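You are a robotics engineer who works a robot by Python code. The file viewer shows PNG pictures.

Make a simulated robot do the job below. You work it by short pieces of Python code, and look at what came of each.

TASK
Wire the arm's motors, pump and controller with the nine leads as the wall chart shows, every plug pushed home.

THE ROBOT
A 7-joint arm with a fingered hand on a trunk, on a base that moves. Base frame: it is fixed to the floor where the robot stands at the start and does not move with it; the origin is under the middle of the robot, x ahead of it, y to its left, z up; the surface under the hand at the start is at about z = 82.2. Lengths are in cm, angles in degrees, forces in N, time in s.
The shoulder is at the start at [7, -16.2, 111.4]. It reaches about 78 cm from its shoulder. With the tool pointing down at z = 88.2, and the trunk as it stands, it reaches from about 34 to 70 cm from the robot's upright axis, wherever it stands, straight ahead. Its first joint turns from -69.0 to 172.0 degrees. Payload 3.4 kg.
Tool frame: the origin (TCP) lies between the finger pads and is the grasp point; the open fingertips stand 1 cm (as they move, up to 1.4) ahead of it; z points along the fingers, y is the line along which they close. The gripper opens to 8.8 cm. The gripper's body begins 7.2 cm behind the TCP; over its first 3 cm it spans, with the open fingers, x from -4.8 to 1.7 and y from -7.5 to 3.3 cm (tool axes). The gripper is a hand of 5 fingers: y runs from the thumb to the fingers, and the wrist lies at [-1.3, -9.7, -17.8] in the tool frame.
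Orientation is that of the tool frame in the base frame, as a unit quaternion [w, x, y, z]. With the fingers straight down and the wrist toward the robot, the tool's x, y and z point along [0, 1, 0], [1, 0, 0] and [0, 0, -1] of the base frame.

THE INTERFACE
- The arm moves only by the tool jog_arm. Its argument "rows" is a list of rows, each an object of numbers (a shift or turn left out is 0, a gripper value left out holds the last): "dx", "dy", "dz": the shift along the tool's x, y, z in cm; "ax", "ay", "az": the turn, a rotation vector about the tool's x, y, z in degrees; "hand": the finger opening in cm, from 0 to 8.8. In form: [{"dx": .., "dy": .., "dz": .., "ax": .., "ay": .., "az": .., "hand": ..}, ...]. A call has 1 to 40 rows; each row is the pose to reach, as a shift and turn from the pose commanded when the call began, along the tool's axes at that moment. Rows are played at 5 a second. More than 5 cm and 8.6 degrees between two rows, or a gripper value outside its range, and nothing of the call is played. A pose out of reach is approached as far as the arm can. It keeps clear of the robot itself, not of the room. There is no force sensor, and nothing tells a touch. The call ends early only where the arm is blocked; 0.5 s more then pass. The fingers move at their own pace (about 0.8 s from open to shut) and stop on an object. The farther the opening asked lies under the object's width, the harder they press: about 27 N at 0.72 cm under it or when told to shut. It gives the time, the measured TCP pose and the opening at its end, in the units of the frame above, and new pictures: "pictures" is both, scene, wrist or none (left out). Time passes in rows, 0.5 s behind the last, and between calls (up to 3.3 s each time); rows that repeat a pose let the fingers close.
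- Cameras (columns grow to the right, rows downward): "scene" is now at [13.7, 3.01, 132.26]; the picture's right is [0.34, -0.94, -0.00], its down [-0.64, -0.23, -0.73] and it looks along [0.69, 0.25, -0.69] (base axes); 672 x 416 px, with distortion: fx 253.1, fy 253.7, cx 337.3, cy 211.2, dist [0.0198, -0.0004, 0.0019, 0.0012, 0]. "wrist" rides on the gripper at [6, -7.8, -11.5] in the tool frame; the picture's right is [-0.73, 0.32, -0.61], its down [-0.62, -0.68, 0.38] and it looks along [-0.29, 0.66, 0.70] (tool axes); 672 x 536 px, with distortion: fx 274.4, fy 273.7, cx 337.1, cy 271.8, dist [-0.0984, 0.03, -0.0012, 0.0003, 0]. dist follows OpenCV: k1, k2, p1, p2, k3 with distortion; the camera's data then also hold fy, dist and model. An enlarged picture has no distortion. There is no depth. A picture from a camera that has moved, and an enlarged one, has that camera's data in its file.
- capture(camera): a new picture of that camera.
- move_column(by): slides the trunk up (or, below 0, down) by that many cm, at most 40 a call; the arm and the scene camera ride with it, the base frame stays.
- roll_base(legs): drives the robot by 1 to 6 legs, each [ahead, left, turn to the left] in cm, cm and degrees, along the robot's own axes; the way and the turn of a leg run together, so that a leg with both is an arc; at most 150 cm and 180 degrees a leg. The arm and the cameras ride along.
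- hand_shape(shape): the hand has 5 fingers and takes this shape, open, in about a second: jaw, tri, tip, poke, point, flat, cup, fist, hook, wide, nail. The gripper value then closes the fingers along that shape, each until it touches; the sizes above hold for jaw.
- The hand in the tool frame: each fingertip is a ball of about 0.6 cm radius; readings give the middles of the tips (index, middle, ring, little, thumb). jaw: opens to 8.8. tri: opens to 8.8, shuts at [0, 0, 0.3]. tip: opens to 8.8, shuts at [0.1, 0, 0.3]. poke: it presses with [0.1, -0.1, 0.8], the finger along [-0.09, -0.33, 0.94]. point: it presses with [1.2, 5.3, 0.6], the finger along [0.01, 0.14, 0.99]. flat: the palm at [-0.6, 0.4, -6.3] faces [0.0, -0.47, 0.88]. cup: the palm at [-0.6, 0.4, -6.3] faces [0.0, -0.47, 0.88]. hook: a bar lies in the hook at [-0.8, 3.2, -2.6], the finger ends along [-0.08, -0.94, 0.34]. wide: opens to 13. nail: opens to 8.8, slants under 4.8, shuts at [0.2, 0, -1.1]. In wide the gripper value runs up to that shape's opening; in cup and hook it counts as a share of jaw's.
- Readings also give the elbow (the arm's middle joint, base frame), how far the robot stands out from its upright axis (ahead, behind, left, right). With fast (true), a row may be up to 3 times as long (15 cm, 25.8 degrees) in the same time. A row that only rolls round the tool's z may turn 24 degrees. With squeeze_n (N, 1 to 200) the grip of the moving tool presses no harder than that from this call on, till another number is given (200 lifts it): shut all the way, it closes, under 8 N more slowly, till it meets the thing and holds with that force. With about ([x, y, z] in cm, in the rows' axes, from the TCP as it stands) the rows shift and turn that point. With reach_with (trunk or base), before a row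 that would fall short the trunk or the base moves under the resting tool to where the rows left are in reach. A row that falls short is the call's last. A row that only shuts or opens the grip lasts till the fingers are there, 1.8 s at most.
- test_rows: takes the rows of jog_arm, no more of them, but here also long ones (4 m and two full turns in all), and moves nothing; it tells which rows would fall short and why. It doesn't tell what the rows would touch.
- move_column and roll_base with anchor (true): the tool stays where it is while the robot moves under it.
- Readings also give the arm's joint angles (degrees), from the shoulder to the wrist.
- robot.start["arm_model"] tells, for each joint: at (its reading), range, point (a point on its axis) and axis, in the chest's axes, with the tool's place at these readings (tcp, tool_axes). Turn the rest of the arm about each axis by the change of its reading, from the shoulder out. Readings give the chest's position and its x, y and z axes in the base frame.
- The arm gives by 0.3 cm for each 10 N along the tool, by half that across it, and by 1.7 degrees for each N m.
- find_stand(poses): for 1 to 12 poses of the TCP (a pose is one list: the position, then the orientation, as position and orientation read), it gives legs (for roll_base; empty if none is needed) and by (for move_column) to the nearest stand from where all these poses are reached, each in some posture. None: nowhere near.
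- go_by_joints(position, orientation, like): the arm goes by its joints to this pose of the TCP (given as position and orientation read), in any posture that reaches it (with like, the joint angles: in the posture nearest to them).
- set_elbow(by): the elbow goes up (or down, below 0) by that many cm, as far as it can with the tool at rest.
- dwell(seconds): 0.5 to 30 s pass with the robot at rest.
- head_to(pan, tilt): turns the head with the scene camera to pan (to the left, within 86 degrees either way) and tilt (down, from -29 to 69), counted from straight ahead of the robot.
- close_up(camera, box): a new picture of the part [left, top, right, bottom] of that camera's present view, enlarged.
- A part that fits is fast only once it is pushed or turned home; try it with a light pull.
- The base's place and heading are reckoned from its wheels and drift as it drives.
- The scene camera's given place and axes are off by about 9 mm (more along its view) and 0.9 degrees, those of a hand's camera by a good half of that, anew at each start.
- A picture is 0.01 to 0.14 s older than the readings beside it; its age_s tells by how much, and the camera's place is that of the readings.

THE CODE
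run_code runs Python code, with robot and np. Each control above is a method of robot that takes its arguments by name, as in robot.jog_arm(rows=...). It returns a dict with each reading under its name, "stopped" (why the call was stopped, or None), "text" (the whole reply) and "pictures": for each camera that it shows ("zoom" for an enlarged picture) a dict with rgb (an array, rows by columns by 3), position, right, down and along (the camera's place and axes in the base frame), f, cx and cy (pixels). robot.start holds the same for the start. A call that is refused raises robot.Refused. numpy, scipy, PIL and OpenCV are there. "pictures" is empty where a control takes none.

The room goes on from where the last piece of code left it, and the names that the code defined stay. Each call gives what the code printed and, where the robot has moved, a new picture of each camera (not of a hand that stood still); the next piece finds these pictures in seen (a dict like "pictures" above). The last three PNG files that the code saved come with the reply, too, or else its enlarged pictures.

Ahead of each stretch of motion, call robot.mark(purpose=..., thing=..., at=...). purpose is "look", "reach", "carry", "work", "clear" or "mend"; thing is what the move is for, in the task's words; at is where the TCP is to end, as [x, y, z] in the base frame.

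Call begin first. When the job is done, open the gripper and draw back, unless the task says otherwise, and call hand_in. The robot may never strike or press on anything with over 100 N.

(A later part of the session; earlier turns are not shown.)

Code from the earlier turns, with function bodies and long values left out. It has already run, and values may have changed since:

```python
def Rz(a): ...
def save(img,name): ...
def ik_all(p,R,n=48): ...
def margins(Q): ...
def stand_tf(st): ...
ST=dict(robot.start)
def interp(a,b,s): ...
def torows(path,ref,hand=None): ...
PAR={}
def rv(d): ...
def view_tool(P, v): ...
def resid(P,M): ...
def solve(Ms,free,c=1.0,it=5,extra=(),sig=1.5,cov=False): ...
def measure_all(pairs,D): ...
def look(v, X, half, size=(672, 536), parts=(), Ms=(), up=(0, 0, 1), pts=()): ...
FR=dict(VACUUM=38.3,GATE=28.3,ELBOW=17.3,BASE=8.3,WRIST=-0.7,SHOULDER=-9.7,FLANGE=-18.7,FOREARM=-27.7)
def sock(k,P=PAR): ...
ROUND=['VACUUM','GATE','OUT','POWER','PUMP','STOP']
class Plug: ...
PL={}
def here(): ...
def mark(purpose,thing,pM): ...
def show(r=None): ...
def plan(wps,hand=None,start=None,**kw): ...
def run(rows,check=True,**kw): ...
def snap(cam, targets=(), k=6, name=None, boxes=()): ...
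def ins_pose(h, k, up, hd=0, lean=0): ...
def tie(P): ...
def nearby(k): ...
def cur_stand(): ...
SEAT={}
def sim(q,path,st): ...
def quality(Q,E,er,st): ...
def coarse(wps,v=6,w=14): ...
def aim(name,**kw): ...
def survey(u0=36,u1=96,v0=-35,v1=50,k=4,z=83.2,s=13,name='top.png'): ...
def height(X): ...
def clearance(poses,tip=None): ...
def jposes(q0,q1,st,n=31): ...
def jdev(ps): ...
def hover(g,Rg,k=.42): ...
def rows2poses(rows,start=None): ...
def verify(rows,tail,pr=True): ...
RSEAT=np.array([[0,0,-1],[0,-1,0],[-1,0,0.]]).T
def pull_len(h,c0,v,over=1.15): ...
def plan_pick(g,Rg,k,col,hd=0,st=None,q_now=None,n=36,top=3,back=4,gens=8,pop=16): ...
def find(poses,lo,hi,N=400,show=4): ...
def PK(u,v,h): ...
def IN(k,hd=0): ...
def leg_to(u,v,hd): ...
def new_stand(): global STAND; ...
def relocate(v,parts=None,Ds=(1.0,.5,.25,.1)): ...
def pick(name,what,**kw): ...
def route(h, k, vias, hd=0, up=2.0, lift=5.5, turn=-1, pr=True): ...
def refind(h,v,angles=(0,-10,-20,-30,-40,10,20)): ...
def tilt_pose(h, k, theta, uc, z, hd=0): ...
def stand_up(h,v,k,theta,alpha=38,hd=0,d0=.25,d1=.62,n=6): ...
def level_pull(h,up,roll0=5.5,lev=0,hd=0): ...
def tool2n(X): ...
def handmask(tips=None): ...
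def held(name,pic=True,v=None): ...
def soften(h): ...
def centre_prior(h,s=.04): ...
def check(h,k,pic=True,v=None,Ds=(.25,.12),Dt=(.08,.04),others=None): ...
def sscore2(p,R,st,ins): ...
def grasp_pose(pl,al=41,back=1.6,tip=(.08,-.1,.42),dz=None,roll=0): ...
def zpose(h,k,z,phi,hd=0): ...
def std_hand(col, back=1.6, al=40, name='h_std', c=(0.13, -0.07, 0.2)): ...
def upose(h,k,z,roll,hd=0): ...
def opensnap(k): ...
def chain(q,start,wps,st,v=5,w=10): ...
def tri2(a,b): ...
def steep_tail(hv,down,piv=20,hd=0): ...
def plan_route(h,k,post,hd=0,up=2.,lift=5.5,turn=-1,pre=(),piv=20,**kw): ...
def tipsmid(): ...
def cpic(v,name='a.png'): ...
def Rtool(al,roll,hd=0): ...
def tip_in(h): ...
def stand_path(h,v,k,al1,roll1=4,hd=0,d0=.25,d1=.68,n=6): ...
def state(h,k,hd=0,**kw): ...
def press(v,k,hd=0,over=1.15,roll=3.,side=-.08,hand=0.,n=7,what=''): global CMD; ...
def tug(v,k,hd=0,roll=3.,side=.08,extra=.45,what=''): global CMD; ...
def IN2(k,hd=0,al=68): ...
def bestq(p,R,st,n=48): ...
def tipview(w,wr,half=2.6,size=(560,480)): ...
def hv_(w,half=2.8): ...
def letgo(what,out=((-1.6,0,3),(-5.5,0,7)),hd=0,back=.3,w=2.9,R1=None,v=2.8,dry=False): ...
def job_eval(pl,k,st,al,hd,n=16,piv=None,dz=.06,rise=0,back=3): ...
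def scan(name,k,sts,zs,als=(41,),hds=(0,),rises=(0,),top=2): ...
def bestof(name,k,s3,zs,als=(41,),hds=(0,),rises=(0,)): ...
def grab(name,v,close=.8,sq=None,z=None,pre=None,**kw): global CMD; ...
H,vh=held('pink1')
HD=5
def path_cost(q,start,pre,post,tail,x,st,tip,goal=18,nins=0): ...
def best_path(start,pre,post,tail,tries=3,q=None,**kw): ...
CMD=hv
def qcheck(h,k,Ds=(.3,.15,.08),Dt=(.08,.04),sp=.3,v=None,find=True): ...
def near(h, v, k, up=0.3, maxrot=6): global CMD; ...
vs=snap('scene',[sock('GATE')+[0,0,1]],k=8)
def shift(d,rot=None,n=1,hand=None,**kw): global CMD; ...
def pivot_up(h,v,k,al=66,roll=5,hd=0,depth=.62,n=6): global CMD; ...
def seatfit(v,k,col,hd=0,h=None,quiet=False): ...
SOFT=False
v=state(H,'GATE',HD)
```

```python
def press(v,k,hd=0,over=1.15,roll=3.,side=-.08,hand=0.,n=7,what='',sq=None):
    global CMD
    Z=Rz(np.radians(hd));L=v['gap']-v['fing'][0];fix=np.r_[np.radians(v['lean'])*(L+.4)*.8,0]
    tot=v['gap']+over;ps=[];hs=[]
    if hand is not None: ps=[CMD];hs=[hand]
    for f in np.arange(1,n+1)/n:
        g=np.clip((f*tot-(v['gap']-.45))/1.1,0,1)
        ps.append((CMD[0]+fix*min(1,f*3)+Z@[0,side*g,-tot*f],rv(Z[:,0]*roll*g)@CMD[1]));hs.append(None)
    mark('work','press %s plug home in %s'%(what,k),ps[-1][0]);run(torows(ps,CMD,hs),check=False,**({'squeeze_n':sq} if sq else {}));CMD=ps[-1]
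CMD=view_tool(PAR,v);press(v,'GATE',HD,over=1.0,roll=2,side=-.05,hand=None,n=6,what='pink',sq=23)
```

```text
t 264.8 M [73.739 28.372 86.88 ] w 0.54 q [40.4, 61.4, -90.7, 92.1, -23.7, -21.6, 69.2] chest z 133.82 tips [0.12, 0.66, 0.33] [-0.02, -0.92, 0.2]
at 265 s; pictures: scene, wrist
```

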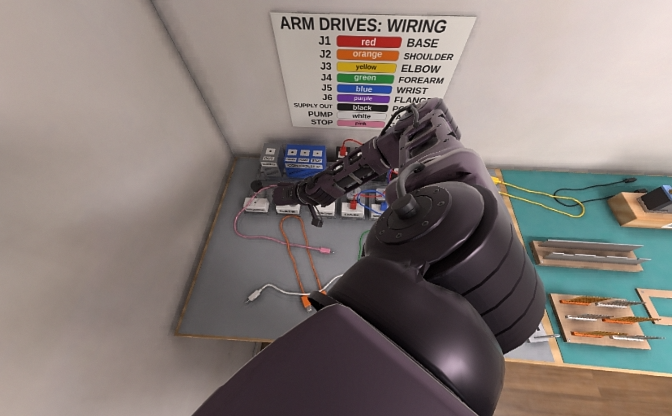

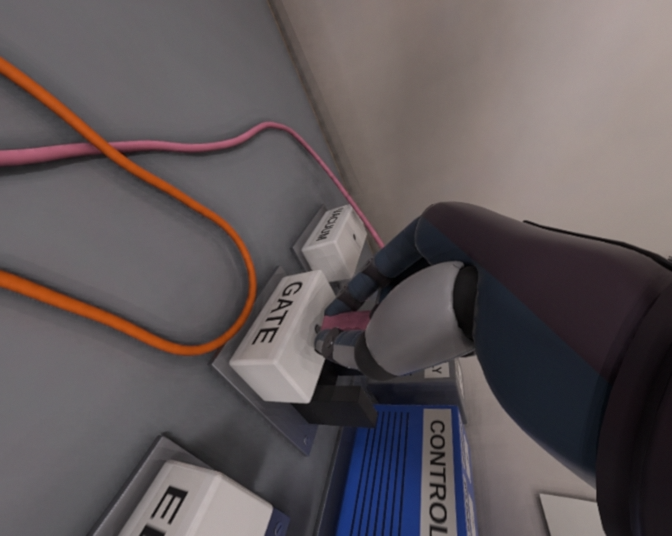

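```python
v=state(H,'GATE',HD)
```

```text
w107_ n 98 med 0.50 in 0.95 vn [ 0.05   0.053 -0.02  -0.049 -0.017  0.015]
GATE: gap 0.538 off [ 0.039 -0.028] lean [-0.2  0.8] points 22
fingers at [-0.41 -0.05  0.14] defl [-0.04  0.03  0.46] w 0.54 [0.12, 0.66, 0.33] [-0.02, -0.92, 0.2]
at 265 s; pictures: a.png
```

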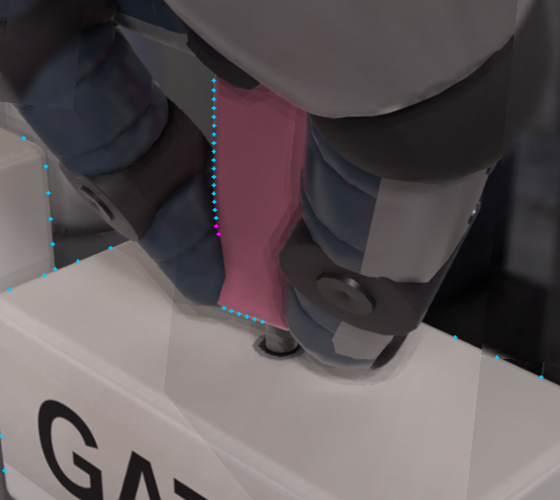

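```python
def regrip_pose(k,gap,al=68,roll=5,hd=0,at=2.15,lean=(0,0),c=(0.,-.03,.3)):
    R=Rtool(al,roll,hd);P=sock(k)+[0,0,gap+at]-np.r_[np.radians(lean)*(gap+at+.5),0]+Rz(np.radians(hd))@[-.05,0,0]
    return P-R@np.array(c),R
s=CMD;off=(view_tool(PAR,v)[0]-CMD[0])*[1,1,0];tg=regrip_pose('GATE',.54,68,6,HD);print(tg[0],s[0])
p1=(s[0]+[0,0,.55],s[1]);mark('mend','grip the half-seated pink plug higher',tg[0])
run(torows([p1,p1,interp(p1,tg,.6),tg],s,[None,2.2,None,None]),check=False,squeeze_n=200);CMD=tg
```

```text
[73.841 28.289 88.603] [73.863 28.344 86.4  ]
t 266.9 M [73.768 28.091 88.77 ] w 2.09 q [46.2, 64.2, -95.2, 96.1, -15.4, -21.3, 64.4] chest z 133.96 tips [0.0, 1.65, 0.45] [-0.08, -1.81, 0.26]
at 267 s; pictures: scene, wrist
```

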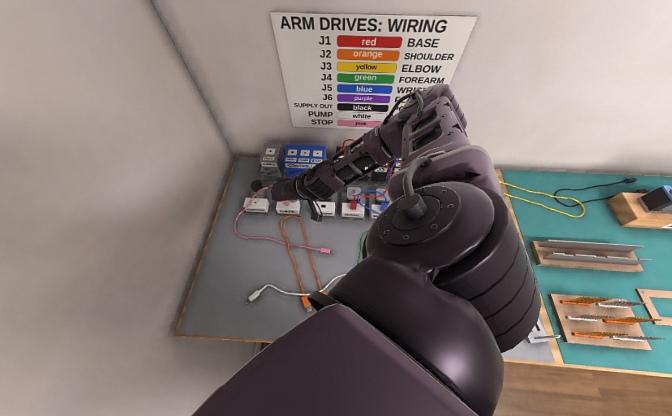

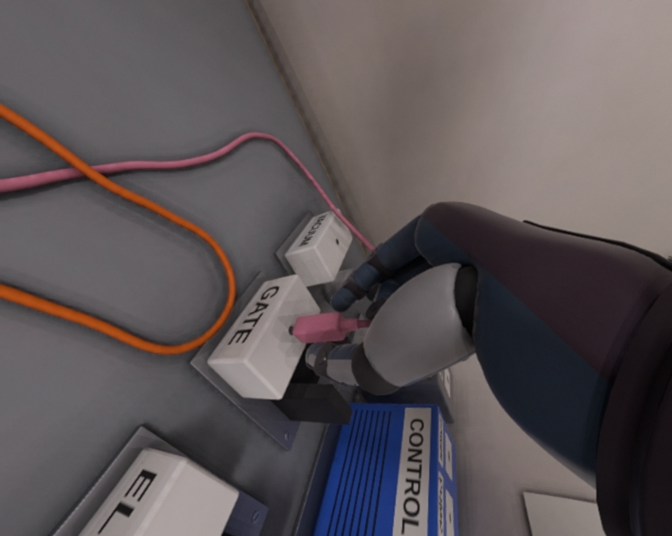

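```python
def opensnap(k):
    s=sock(k);v=snap('wrist',[s+[0,0,1.5]]+([s+[-1,3,-1.5],s+[-1,-3,-1.5]] if k in FR else [s+[-3,0,-.5]])+[sock(j)+[-1.5,0,-.7] for j in nearby(k) if j!=k]);v['mask']=handmask();return v
v=state(H,'GATE',HD,v=opensnap('GATE'));print(np.degrees(np.arctan2(SEAT['GATE'].local()[1][0,1],-SEAT['GATE'].local()[1][1,1])))
```

```text
w108_ n 108 med 0.26 in 0.97 vn [ 0.041  0.107  0.008 -0.023 -0.016  0.024]
GATE: gap 0.534 off [0.017 0.004] lean [-1.  -0.1] points 59
fingers at [-2.23  0.07  0.06] defl [-0.01 -0.03  0.11] w 2.09 [0.0, 1.65, 0.45] [-0.08, -1.81, 0.26]
10.669762399694843
at 267 s; pictures: a.png
```

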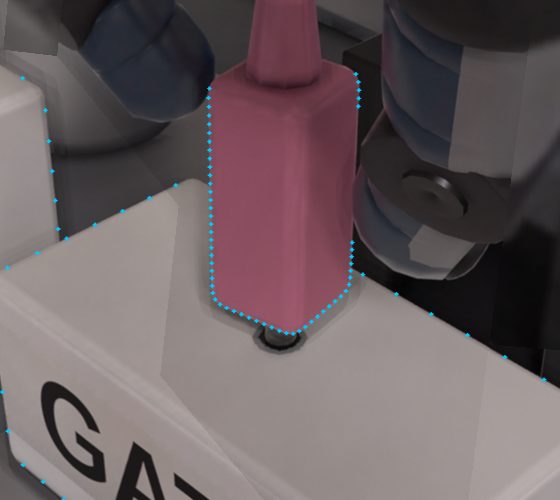

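```python
def close_press(v,k,hd=0,at=2.1,over=1.1,roll=2,side=-.08,yaw=0,hand=0.,n=6):
    global CMD
    s=view_tool(PAR,v);P,RP=SEAT[k].local();f=v['fing'];Z=Rz(np.radians(hd))
    a=(s[0]+RP@np.array([-at-f[0],-f[1],-f[2]+.03]),rv([0,0,yaw])@s[1]);fix=np.r_[np.radians(v['lean'])*(at+v['gap']+.4),0];tot=v['gap']+over
    ps=[a,a,(a[0]+fix,a[1])] if np.linalg.norm(fix)>.1 else [a,a];hs=[None,hand]+[None]*(len(ps)-2)
    for q in np.arange(1,n+1)/n:
        g=np.clip((q*tot-(v['gap']-.5))/1.1,0,1);ps.append((a[0]+fix+Z@[0,side*g,-tot*q],rv(Z[:,0]*roll*g)@a[1]));hs.append(None)
    mark('work','press %s plug home in %s'%(SEAT[k].col,k),ps[-1][0]);run(torows(ps,s,hs),check=False,squeeze_n=200);CMD=ps[-1]
close_press(v,'GATE',HD,yaw=4);v=state(H,'GATE',HD+4)
```

```text
t 269.3 M [73.467 28.236 87.51 ] w 0.46 q [37.3, 63.0, -85.5, 91.4, -25.9, -13.8, 68.3] chest z 133.92 tips [0.23, 0.73, 0.28] [-0.87, -0.69, 0.03]
w109_ n 99 med 0.32 in 0.97 vn [ 0.103  0.095 -0.012 -0.039 -0.024  0.038]
GATE: gap 0.036 off [-0.006  0.04 ] lean [-0.5 -3. ] points 30
fingers at [-1.88 -0.07  0.11] defl [-0.26  0.09  0.61] w 0.46 [0.23, 0.73, 0.28] [-0.87, -0.69, 0.03]
at 269 s; pictures: scene, wrist, a.png
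```

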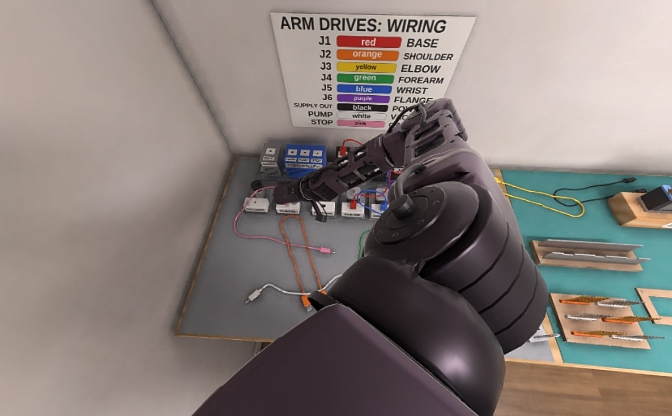

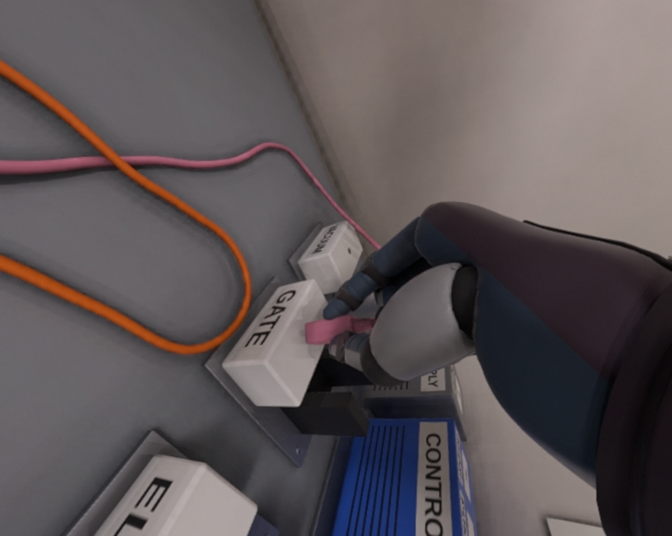

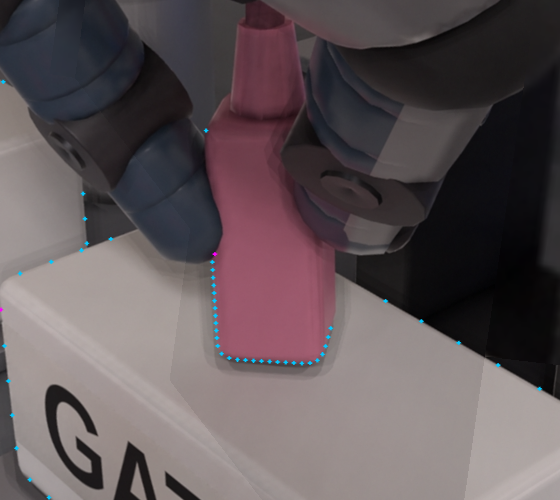

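```python
tug(v,'GATE',HD,roll=0,side=-.05,extra=.4,what='pink');v=state(H,'GATE',HD+30)
```

```text
t 270.2 M [73.594 28.239 87.82 ] w 0.38 q [40.5, 63.6, -89.6, 92.5, -26.1, -14.7, 70.3] chest z 134.02 tips [0.18, 0.59, 0.21] [-0.83, -0.77, -0.05]
w110_ n 102 med 0.29 in 0.97 vn [ 0.03   0.075 -0.029 -0.017 -0.012  0.006]
GATE: gap 0.046 off [-0.004  0.026] lean [-0.6 -2.1] points 33
fingers at [-2.12 -0.02  0.13] defl [-0.24  0.17 -0.32] w 0.38 [0.18, 0.59, 0.21] [-0.83, -0.77, -0.05]
at 270 s; pictures: scene, wrist, a.png
```

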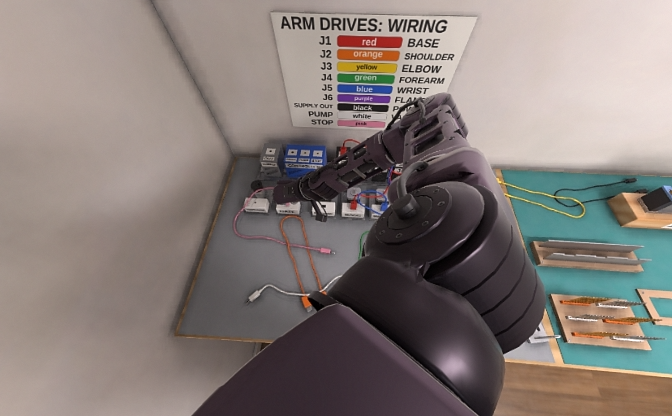

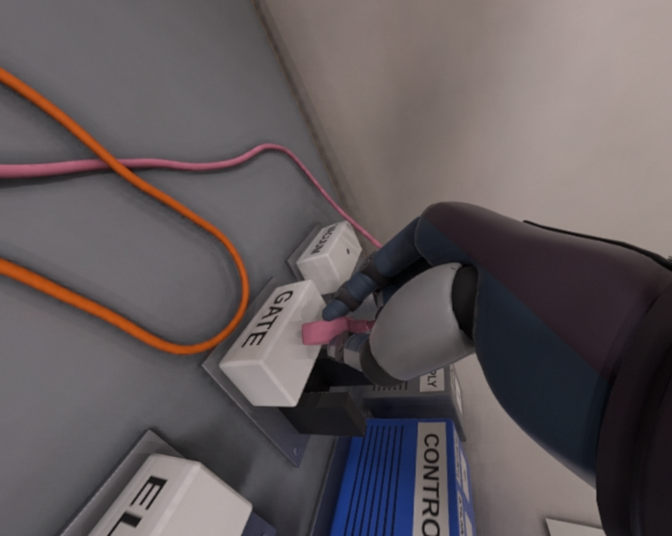

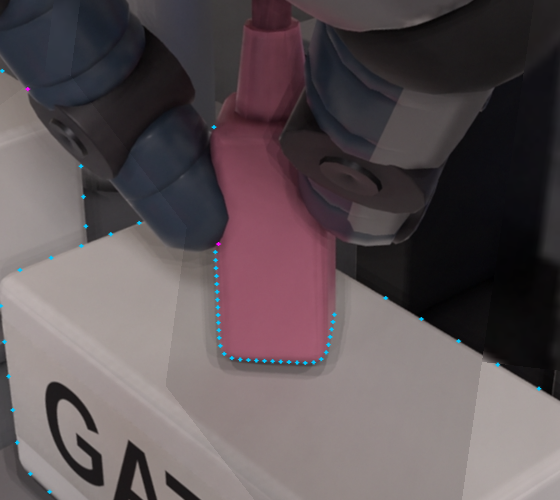

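```python
letgo('pink plug in GATE',out=((-1.6,0,3),(-7,0,6.5)),hd=HD,w=2.6)
```

```text
margin 26.0 [ 50.  70. -99. 118. -13. -33.  60.] every row is in reach
t 272.9 M [66.8   27.427 94.36 ] w 2.86 q [49.1, 70.5, -98.2, 117.9, -12.8, -32.8, 58.4] chest z 133.96 tips [-0.03, 1.86, 0.29] [0.02, -1.99, 0.18]
at 273 s; pictures: scene, wrist
```

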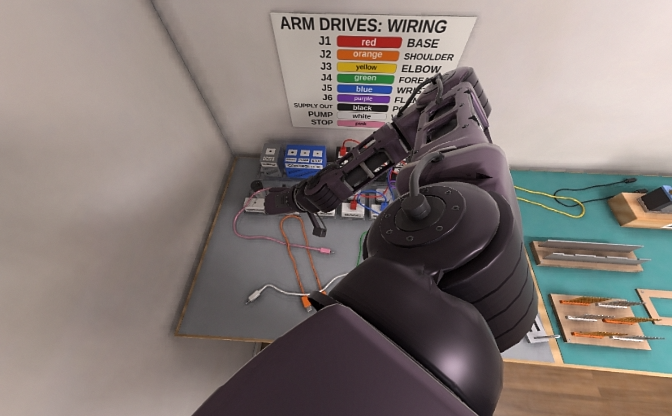

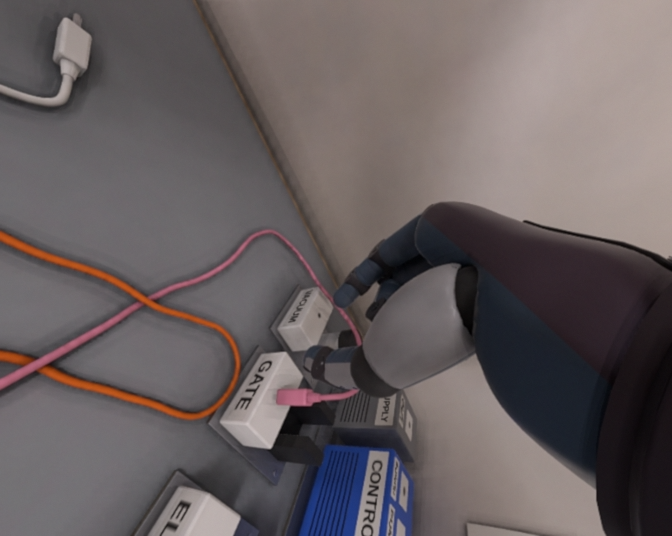

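```python
v=snap('wrist',[sock('GATE')+[0,0,1],sock('GATE')+[-1,3,-1.5],sock('GATE')+[-1,-3,-1.5],sock('VACUUM'),sock('ELBOW')]);v['mask']=handmask()
save(look(v,sock('GATE')+[0,0,1.2],3.5,(560,500)),'a.png')
vS=survey(36,96,-15,52,k=5,s=15,z=82.8)
```

```text
s112_ n 521 med 0.09 in 0.93 vn [ 0.005  0.01  -0.029  0.033  0.    -0.004]
at 273 s; pictures: a.png, top.png
```

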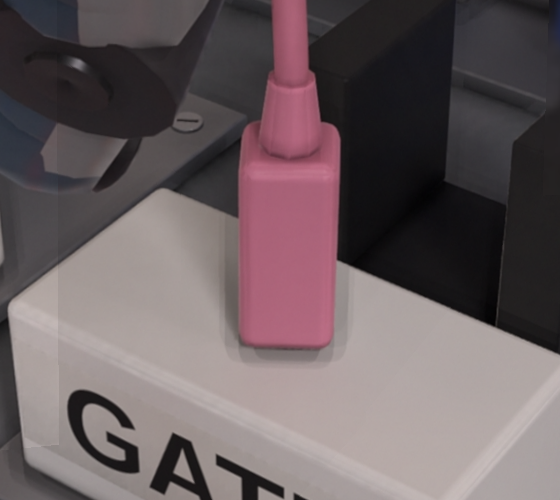

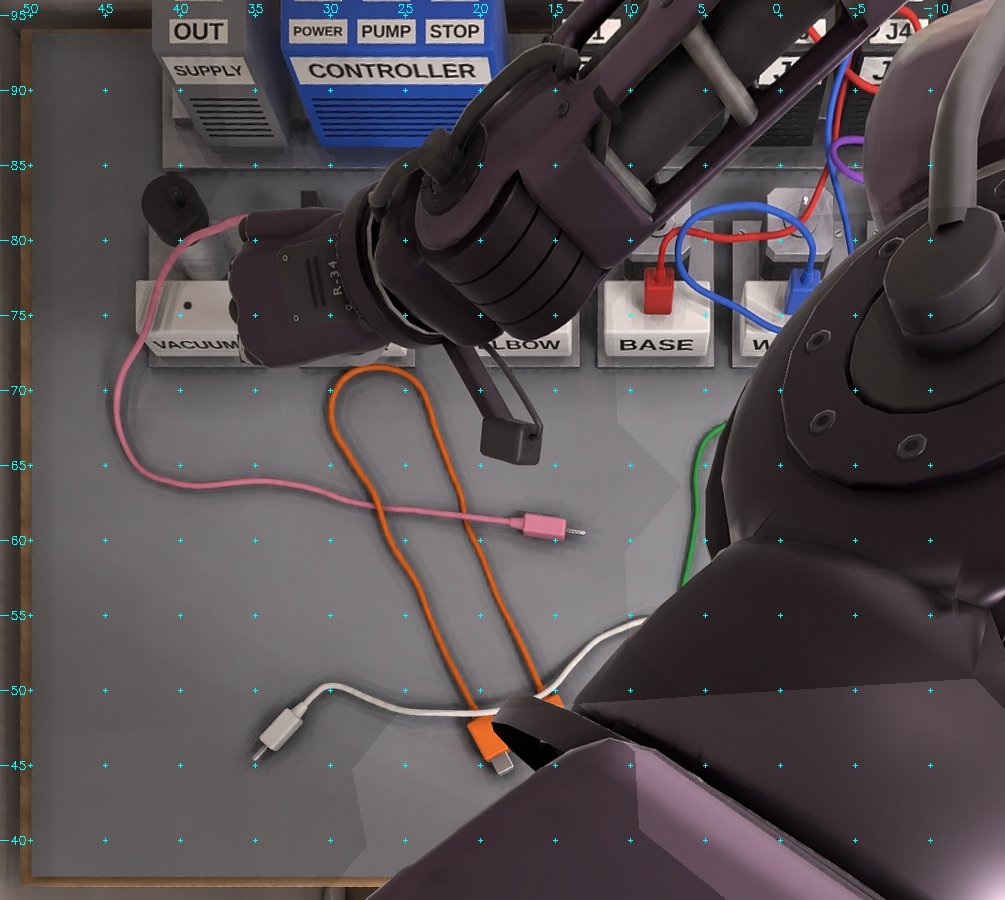

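```python
st=cur_stand();o=scan('white2','PUMP',[st[:3]],(130,134,138),(25,33,41),(0,20,40),top=10)
```

```text
white2 PUMP 24 (np.float64(24.445792981683912), np.float64(6.3056131038748084), np.float64(55.420127017076865)) 138 33 0 0 [  25.   56. -120.   96.   72.  -47.  -83.] [ 36.  63. -79.  81. -35. -34.  56.]
white2 PUMP 22 (np.float64(24.445792981683912), np.float64(6.3056131038748084), np.float64(55.420127017076865)) 138 41 0 0 [  25.   52. -119.   92.   76.  -54.  -79.] [ 33.  64. -71.  81. -21. -25.  45.]
white2 PUMP 19 (np.float64(24.445792981683912), np.float64(6.3056131038748084), np.float64(55.420127017076865)) 138 25 0 0 [  24.   60. -120.   99.   69.  -40.  -87.] [ 41.  61. -91.  79. -43. -44.  63.]
white2 PUMP 19 (np.float64(24.445792981683912), np.float64(6.3056131038748084), np.float64(55.420127017076865)) 134 41 0 0 [  29.   58. -122.  104.   72.  -57.  -73.] [ 50.  70. -90.  89. -16. -28.  49.]
white2 PUMP 18 (np.float64(24.445792981683912), np.float64(6.3056131038748084), np.float64(55.420127017076865)) 134 33 0 0 [  30.   62. -123.  107.   68.  -50.  -77.] [  57.   68. -103.   89.  -29.  -39.   60.]
white2 PUMP 17 (np.float64(24.445792981683912), np.float64(6.3056131038748084), np.float64(55.420127017076865)) 134 25 0 0 [-16.  68. -67. 110.  61. -61. -94.] [ 33.  66. -75.  88. -36. -41.  49.]
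white2 PUMP 14 (np.float64(24.445792981683912), np.float64(6.3056131038748084), np.float64(55.420127017076865)) 138 33 20 0 [  -4.   59.  -79.   96. -117.   64.   89.] [  2.  46.  -9.  72. -81.  16.  56.]
white2 PUMP 14 (np.float64(24.445792981683912), np.float64(6.3056131038748084), np.float64(55.420127017076865)) 130 41 40 0 [  35.   63. -125.  114. -111.   59.  111.] [  67.   75. -106.   72.   10.   28.    5.]
white2 PUMP 14 (np.float64(24.445792981683912), np.float64(6.3056131038748084), np.float64(55.420127017076865)) 138 25 20 0 [ -9.  63. -75.  99.  63. -57. -97.] [  -0.   36.    4.   71.  103.  -19. -146.]
white2 PUMP 12 (np.float64(24.445792981683912), np.float64(6.3056131038748084), np.float64(55.420127017076865)) 130 25 40 0 [ -28.   73.  -54.  119. -121.   64.   88.] [ 48.  75. -90.  73.  39.  32. -36.]
at 273 s; pictures: none, as the robot has not moved
```

```python
gw,Rgw=grasp_pose(PL['white2'],al=40,back=1.8);hp=hover(gw,Rgw,.35);q=np.array(ST['joint angles'])
like=np.array([29,58,-122,104,72,-57,-73.]);Rs,o=stand_tf(st);Q,E=ik_all(Rs.T@(hp-o),Rs.T@Rgw,96)
for like in ([29,58,-122,104,72,-57,-73.],[0,65,-85,110,65,-57,-85]):
    i=np.abs(Q-like).sum(1).argmin();ps=jposes(q,Q[i],st);print(Q[i].round(),margins(Q)[i].round(),clearance(ps)[::3].round(0),np.round(jdev(ps),1))
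b=best_path(here(),[],[(hp,Rgw)],[(gw,Rgw)],tries=2,gens=8)
```

```text
[  36.   67. -120.  115.   73.  -64.  -74.] 17.0 [10.  7.  4.  2. -0. -1. -2. -1. -0.  2.  4.] [ 7.7 47.7  4.3]
[  5.  69. -82. 115.  68. -77. -79.] 4.0 [10.  7.  5.  2.  0. -1. -2. -1. -0.  2.  4.] [ 8.2 48.2  4. ]
18.1 13 4.5 [  45.   64. -131.  115.   74.  -59.  -72.] [[65.0, 11.0, 100.0], [59.0, 3.0, 91.0], [49.0, -13.0, 88.0]]
16.6 15 4.3 [  38.   66. -123.  115.   73.  -63.  -74.] [[67.0, 17.0, 88.0], [57.0, -2.0, 90.0], [49.0, -13.0, 88.0]]
at 273 s; pictures: none, as the robot has not moved
```

```python
_h0=globals().get('_h0',height);ARCS=[(69.5,84,-5,10.5,90.5),(84,95,-19,14,96),(72,84,-21,-5,92),(69,77,27,44,91)]
def height(X):
    h=_h0(X);u,v=X[...,0],X[...,1]
    for u0,u1,v0,v1,z in ARCS: h=np.where((u>u0)&(u<u1)&(v>v0)&(v<v1),np.maximum(h,z),h)
    return h
b=best_path(here(),[],[(hp,Rgw)],[(gw,Rgw)],tries=3,gens=10)
rows=plan(b[4],v=3.5,w=7.5);print(len(rows),clearance(rows2poses(rows)).round(0));ok=verify(rows,[(gw,Rgw)],False)
```

```text
15.8 16 5.2 [  36.   67. -121.  115.   73.  -64.  -74.] [[65.0, 3.0, 98.0], [56.0, -6.0, 91.0], [49.0, -13.0, 88.0]]
17.0 11 4.4 [  48.   63. -136.  115.   75.  -57.  -72.] [[60.0, 10.0, 94.0], [51.0, 5.0, 91.0], [49.0, -13.0, 88.0]]
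15.3 17 3.6 [  36.   67. -121.  115.   73.  -64.  -74.] [[67.0, 14.0, 90.0], [62.0, -0.0, 89.0], [49.0, -13.0, 88.0]]
23 [9. 8. 7. 6. 5. 5. 5. 5. 5. 4. 4. 4. 4. 4. 4. 4. 4. 4. 4. 4. 4. 4. 4.]
end [  36.   67. -121.  115.   73.  -64.  -74.] margin 17.0 max step 10.0
every row is in reach
at 273 s; pictures: scene, wrist
```

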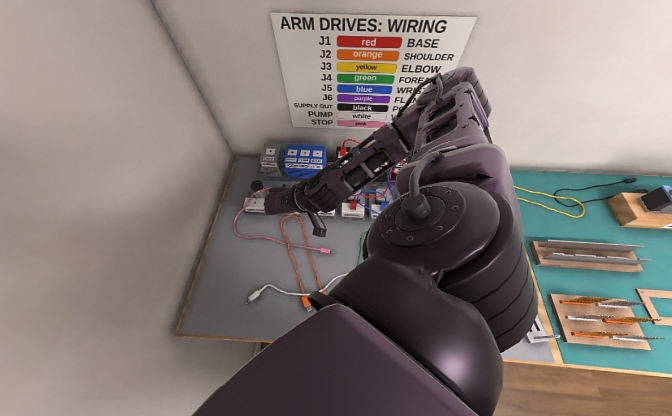

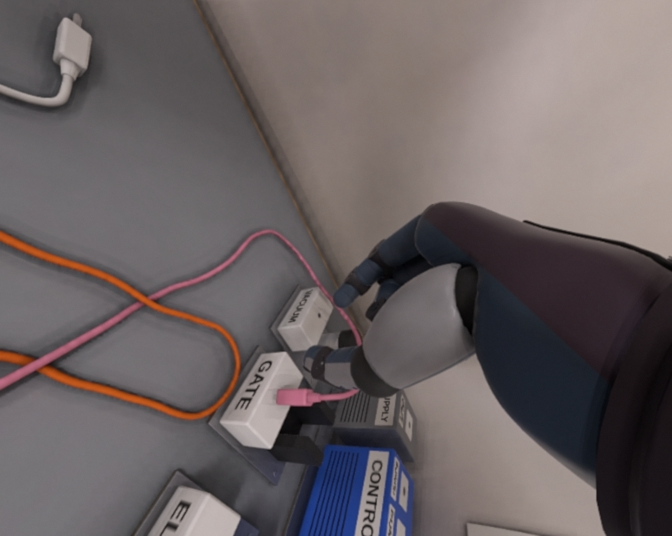

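```python
mark('reach','white lead, far plug',hp);run(rows,check=False);
```

```text
t 278.4 M [ 49.328 -12.365  88.18 ] w 2.86 q [39.9, 66.5, -124.5, 115.9, 73.9, -62.7, -73.9] chest z 133.73 tips [-0.03, 1.86, 0.29] [0.02, -1.99, 0.18]
at 278 s; pictures: scene, wrist
```

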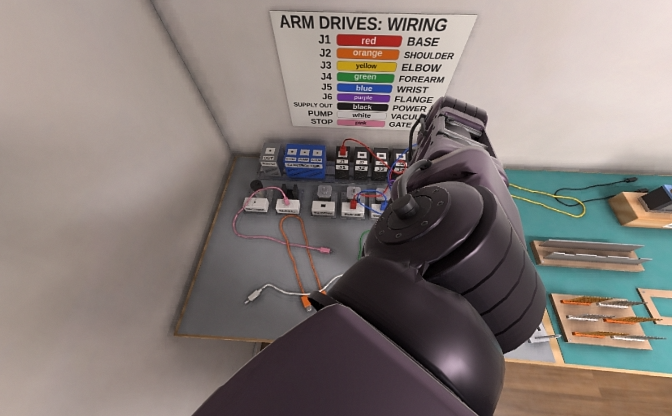

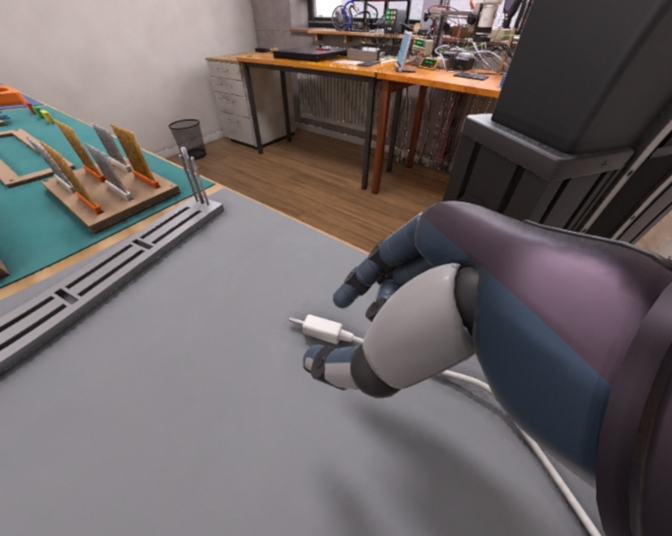

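```python
va=v=aim('white2',Ds=(.6,.3,.15,.08));show();print(PL['white2'].local()[0])
```

```text
white2 at [ 47.829 -16.35   82.808] heading -72.2 pitch 0.3 roll 0.3 n 47 med 0.16 in 1.00
t 278.4 M [ 49.328 -12.365  88.18 ] w 2.86 q [39.9, 66.5, -124.5, 115.9, 73.9, -62.7, -73.9] chest z 133.73 tips [-0.03, 1.86, 0.29] [0.02, -1.99, 0.18]
[ 47.829 -16.35   82.808]
at 278 s; pictures: a.png
```

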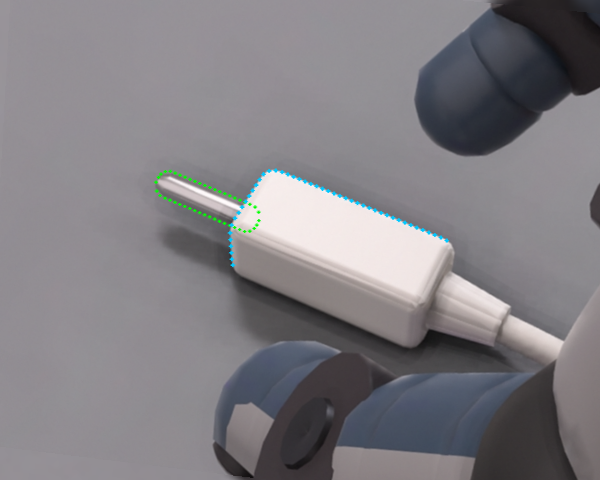

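```python
mark('reach','white lead, far plug',gw);grab('white2',va,close=.5,sq=18,z=83.17,al=40,back=1.75,tip=(.08,-.06,.3),pre=2.4)
H,vh=held('white2');p,Rp=H.local();print('fingers at',Rp.T@(tipsmid()-p))
```

```text
t 281.0 M [ 47.02  -14.274  83.14 ] w 0.8 q [31.8, 58.6, -124.4, 105.4, 72.1, -55.2, -73.1] chest z 133.77 tips [0.09, 0.97, 0.43] [0.12, -1.14, 0.28]
in hand: pinch [ 0.27  -0.207  0.566] tip [ 2.623 -0.338  2.423] axis [ 0.784 -0.044  0.619] alpha 38.3 wide [-0.037 -0.999 -0.024] sd [0.029 0.054 0.089 1.265 0.984 1.306]
w114_ n 48 med 0.44 in 1.00 vn [0. 0. 0. 0. 0. 0.]
fingers at [-1.866 -0.111  0.063]
at 281 s; pictures: scene, wrist, a.png
```

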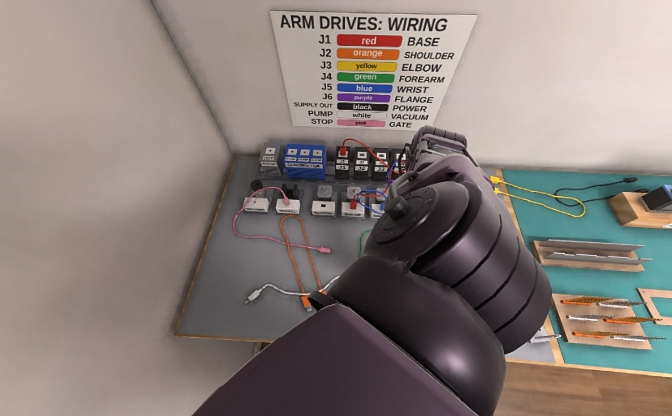

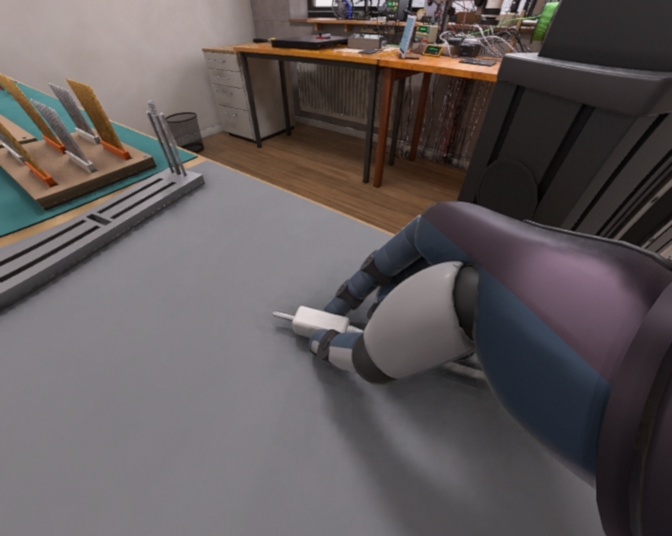

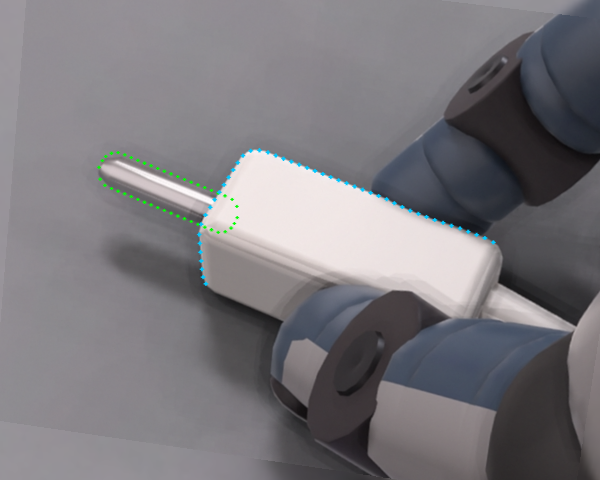

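```python
HD=0;hv=ins_pose(H,'PUMP',1.6,HD,lean=1);t,R=here();tail=steep_tail(hv,4.1,28,HD)
mid=(np.array([64,8,104.]),interp((t,R),hv,.55)[1])
b=best_path((t,R),[(t+[0,0,6],R)],[(hv[0]+[-6,-1,5],interp((t,R),hv,.95)[1]),hv],tail,tip=(2.6,-.3,2.4),nins=3,gens=12)
rows=plan(b[4],v=3.2,w=7);print(len(rows),[p.round(0).tolist() for p,R_ in rows2poses(rows)[::3]]);ok=verify(rows,tail,False)
```

```text
25.0 4 4.1 [ 44.  70. -84.  89. -23. -30.  54.] [[47.0, -14.0, 89.0], [59.0, 1.0, 89.0], [69.0, 13.0, 94.0], [84.0, 23.0, 101.0], [90.0, 24.0, 96.0]]
26.0 5 4.2 [ 43.  70. -82.  89. -23. -29.  52.] [[47.0, -14.0, 89.0], [60.0, -5.0, 94.0], [71.0, 10.0, 99.0], [84.0, 23.0, 101.0], [90.0, 24.0, 96.0]]
26.1 4 4.2 [ 44.  70. -84.  89. -23. -30.  53.] [[47.0, -14.0, 89.0], [55.0, 2.0, 94.0], [69.0, 16.0, 94.0], [84.0, 23.0, 101.0], [90.0, 24.0, 96.0]]
27 [[47.0, -14.0, 84.0], [50.0, -11.0, 89.0], [55.0, -5.0, 89.0], [60.0, 2.0, 90.0], [66.0, 9.0, 93.0], [72.0, 15.0, 96.0], [77.0, 18.0, 98.0], [81.0, 22.0, 100.0], [88.0, 24.0, 98.0]]
end [ 44.  70. -83.  89. -23. -29.  53.] margin 5.0 max step 6.0
every row is in reach
at 281 s; pictures: scene, wrist
```

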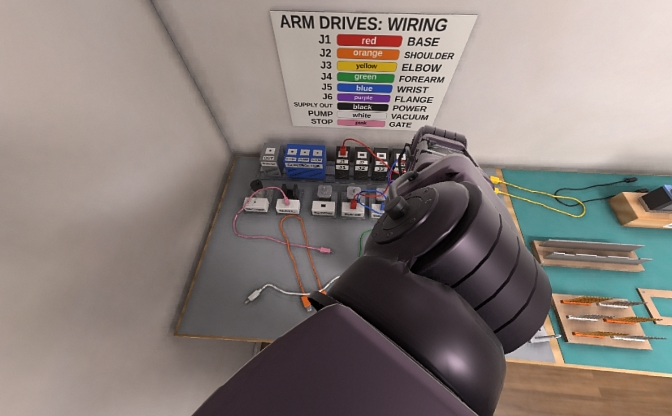

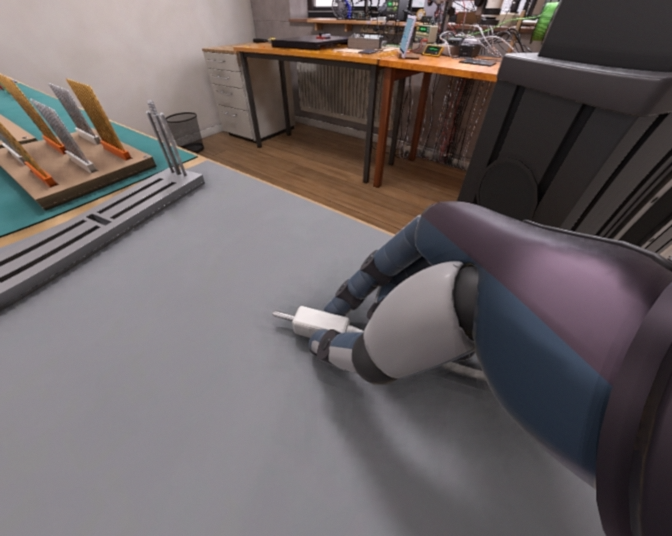

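```python
Q=b[3];print(np.c_[Q.round(),margins(Q).round()].astype(int))
```

```text
[[  31   58 -124  105   72  -55  -73   23]
 [  37   68 -125  119   68  -60  -69   21]
 [  42   75 -121  122   70  -57  -67   22]
 [  45   80 -117  122   72  -52  -64   22]
 [  49   82 -113  122   72  -48  -58   22]
 [  53   83 -109  121   70  -49  -50   23]
 [  57   80 -105  120   68  -54  -44   24]
 [  61   78 -102  118   66  -57  -38   24]
 [  63   79  -99  117   60  -53  -31   27]
 [  62   82  -97  117   49  -45  -21   27]
 [  60   83  -95  116   34  -38   -5   28]
 [  56   82  -92  113   13  -35   17   31]
 [  50   78  -88  105   -9  -34   39   39]
 [  44   70  -84   89  -23  -30   54   51]
 [  41   67  -83   84  -29  -29   58   52]
 [  78   65 -126   72   24    2   42   21]
 [  55   66  -98   68   23    7   34   49]
 [  76   65 -124   71   21    2   44   23]
 [  91   69 -136   84   22   -4   45   11]
 [ 103   73 -143   99   24  -14   42    4]]
at 281 s; pictures: none, as the robot has not moved
```

```python
def steep_tail(hv,down,piv=28,hd=0):
    R=hv[1];Z=Rz(np.radians(hd));a=hv[0]-[0,0,down-1.7];ax=Z[:,1];R2=rv(Z[:,0]*6)@rv(ax*piv)@R;b=a-[0,0,1.3]
    return [(a,R)]+[interp((a,R),(a,R2),s) for s in (.25,.5,.75,1)]+[(b,R2),(b+Z@[-1.6,0,4],R2),(b+Z@[-5,0,7.5],R2)]
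for HD in (-25,-12,0,12,25):
    hv=ins_pose(H,'PUMP',1.6,HD,lean=1);tail=steep_tail(hv,4.1,28,HD);Z=Rz(np.radians(HD))
    wps=[(t+[0,0,6],R),(np.array([60,0,94.]),interp((t,R),hv,.35)[1]),(np.array([72,13,99.]),interp((t,R),hv,.68)[1]),(hv[0]+Z@[-5,0,4],interp((t,R),hv,.95)[1]),hv]
    ps=[(t,R)]+coarse([(t,R)]+wps);Q,E,er=sim(ST['joint angles'],ps+tail,st);m=quality(Q,E,er,st);print(HD,m[:len(ps)].min().round(),m[len(ps):].round(),Q[len(ps)-1].round(),Q[-4].round(),clearance(ps)[2:-1].min().round(1))
```

```text
-25 13.0 [24. 31. 38. 46. 50. 48. 49. 39.] [ 57.  61. -97.  89.  -4. -59.  55.] [ 55.  67. -94.  82.   8. -27.  64.] 5.9
-12 14.0 [37. 44. 50. 49. 47. 46. 41. 37.] [ 56.  66. -98.  90. -13. -45.  56.] [  59.   68. -100.   78.    2.  -11.   64.] 6.1
0 16.0 [45. 44. 50. 50. 50. 45. 35.  7.] [ 54.  70. -97.  89. -26. -32.  61.] [ 56.  68. -95.  72. -19.   4.  75.] 6.0
12 17.0 [50. 49. 40. 49. 48. 45. 46. 42.] [ 42.  72. -82.  84. -49. -16.  73.] [ 27.  62. -44.  63. -60.  29.  88.] 6.0
25 -1.0 [-0.  1.  4.  7.  8.  7. 11. 15.] [  18.   68.  -46.   77.  165.  -10. -159.] [  48.   62.  -78.   50.  156.  -40. -124.] 6.2
at 281 s; pictures: none, as the robot has not moved
```

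```python
HD=-15;hv=ins_pose(H,'PUMP',1.6,HD,lean=1);tail=steep_tail(hv,4.1,28,HD);Z=Rz(np.radians(HD))
wps=[(t+[0,0,6],R),(np.array([60,0,95.]),interp((t,R),hv,.35)[1]),(np.array([72,13,100.]),interp((t,R),hv,.68)[1]),(hv[0]+Z@[-5,0,4],interp((t,R),hv,.95)[1]),hv]
rows=plan(wps,v=3.2,w=7);ok=verify(rows,tail,False);assert ok
mark('carry','white lead to PUMP',hv[0]);run(rows,check=False);CMD=hv
soften(H);v=qcheck(H,'PUMP',Ds=(.2,.1),Dt=(.06,.03));cpic(v)
```

```text
end [ 56.  65. -98.  90. -10. -48.  55.] margin 13.0 max step 5.0
every row is in reach
t 287.6 M [89.848 24.217 96.34 ] w 0.78 q [55.2, 65.8, -96.5, 90.3, -10.6, -47.5, 54.2] chest z 133.79 tips [0.06, 0.94, 0.42] [0.19, -1.17, 0.26]
w115_ n 243 med 0.45 in 0.95 vn [-0.025 -0.001  0.035 -0.015 -0.029  0.001]
good 77 of 101 alpha 30.8 fingers at [-1.91 -0.05  0.16] w 0.78
tip - PUMP [-0.062  0.084  1.582] lean (tip towards u,v) deg [-7.2  6.2] twist -22.6
at 288 s; pictures: scene, wrist, a.png
```

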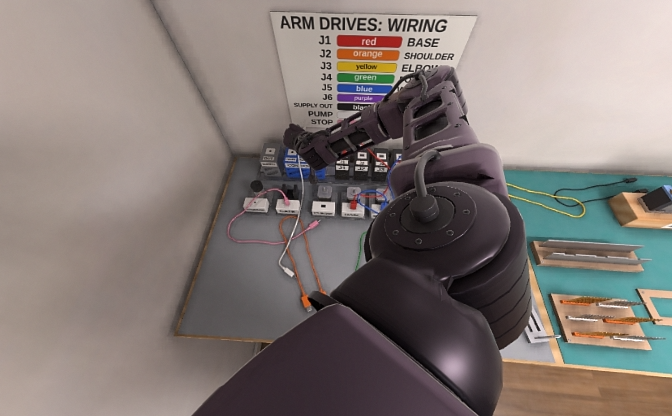

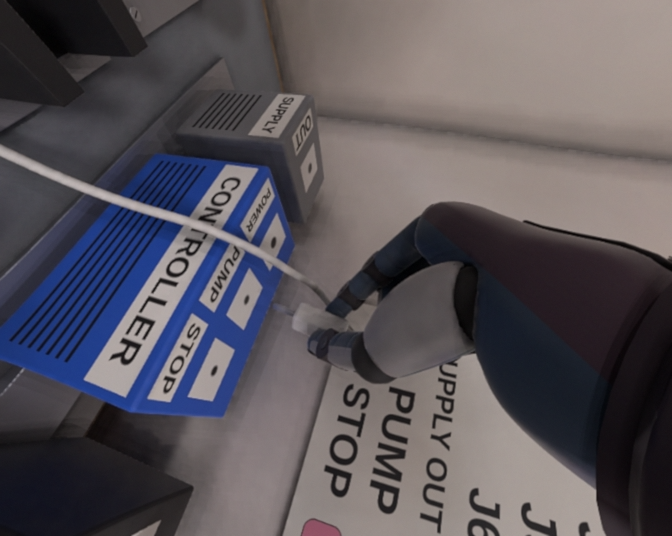

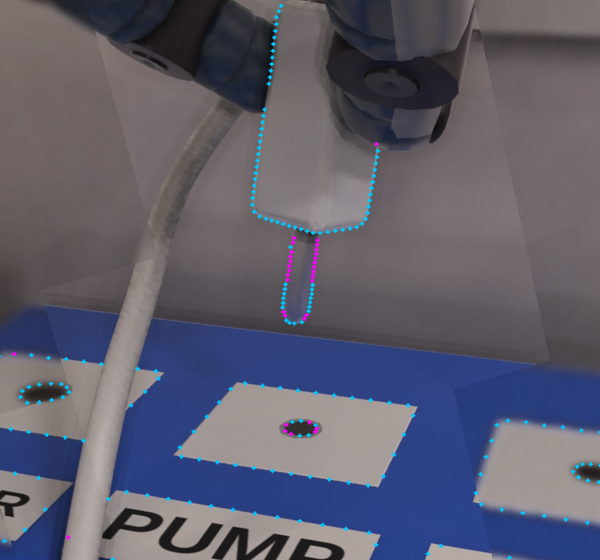

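```python
near(H,v,'PUMP',up=.35,maxrot=8);v=qcheck(H,'PUMP',Ds=(.2,.1),Dt=(.06,.03));cpic(v)
```

```text
t 289.0 M [89.435 24.51  95.07 ] w 0.86 q [53.2, 61.2, -97.5, 87.8, -14.2, -55.0, 51.8] chest z 133.79 tips [0.1, 0.74, 0.3] [0.09, -1.14, 0.23]
w116_ n 185 med 0.44 in 0.97 vn [-0.016  0.036 -0.011 -0.025  0.042  0.032]
good 73 of 87 alpha 31.3 fingers at [-1.93 -0.01  0.14] w 0.86
tip - PUMP [-0.15  -0.029  0.344] lean (tip towards u,v) deg [-0.9 -0.3] twist -21.4
at 289 s; pictures: scene, wrist, a.png
```

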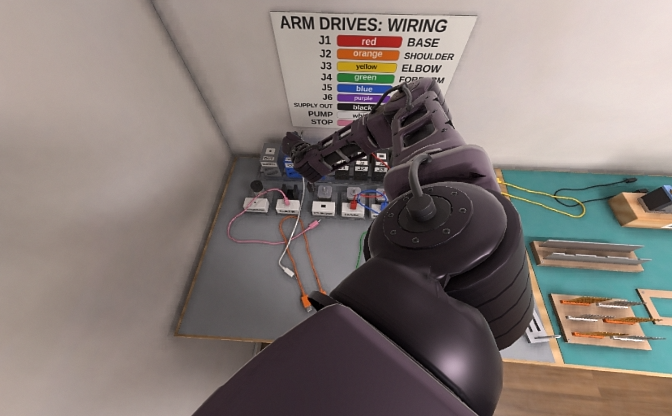

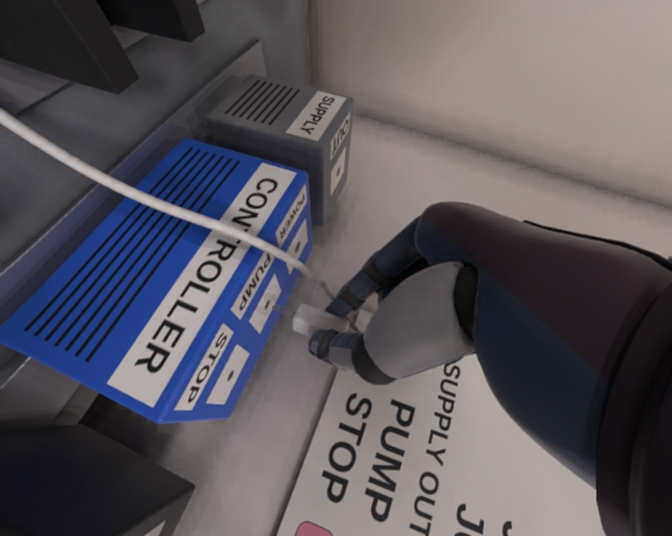

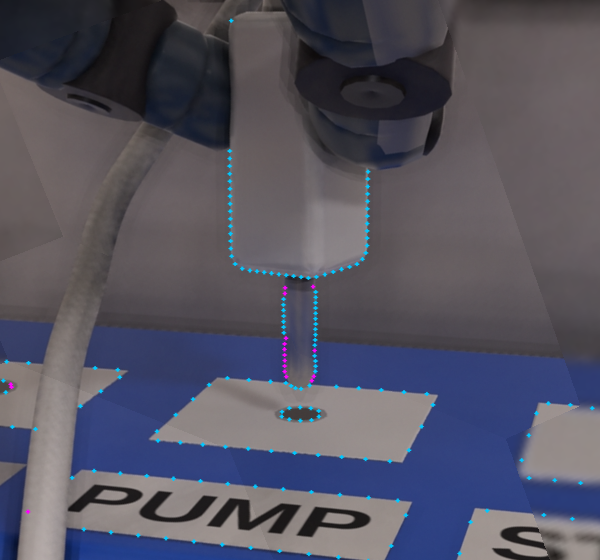

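```python
def enter(h,v,k,depth=.85):
    global CMD
    s=view_tool(PAR,v);d=v['tip'];ps=[(s[0]-d+[0,0,z],s[1]) for z in (min(.18,d[2]),.05,-.25,-.55,-depth)]
    mark('work','enter %s plug in %s'%(h.col,k),ps[-1][0]);run(torows(ps,s),check=False);CMD=ps[-1]
enter(H,v,'PUMP');v=qcheck(H,'PUMP',Ds=(.2,.1,.05),Dt=());cpic(v)
```

```text
t 290.5 M [89.623 24.578 93.89 ] w 0.89 q [51.9, 59.7, -97.3, 85.0, -15.5, -54.0, 53.4] chest z 133.79 tips [0.08, 0.61, 0.29] [0.07, -1.03, 0.2]
w117_ n 177 med 0.43 in 0.91 vn [ 0.039 -0.056  0.    -0.035  0.139  0.017]
good 28 of 33 alpha 19.9 fingers at [-1.83  0.    0.2 ] w 0.89
tip - PUMP [-0.608 -0.108 -0.631] lean (tip towards u,v) deg [-13.   -1.8] twist -14.9
at 291 s; pictures: scene, wrist, a.png
```

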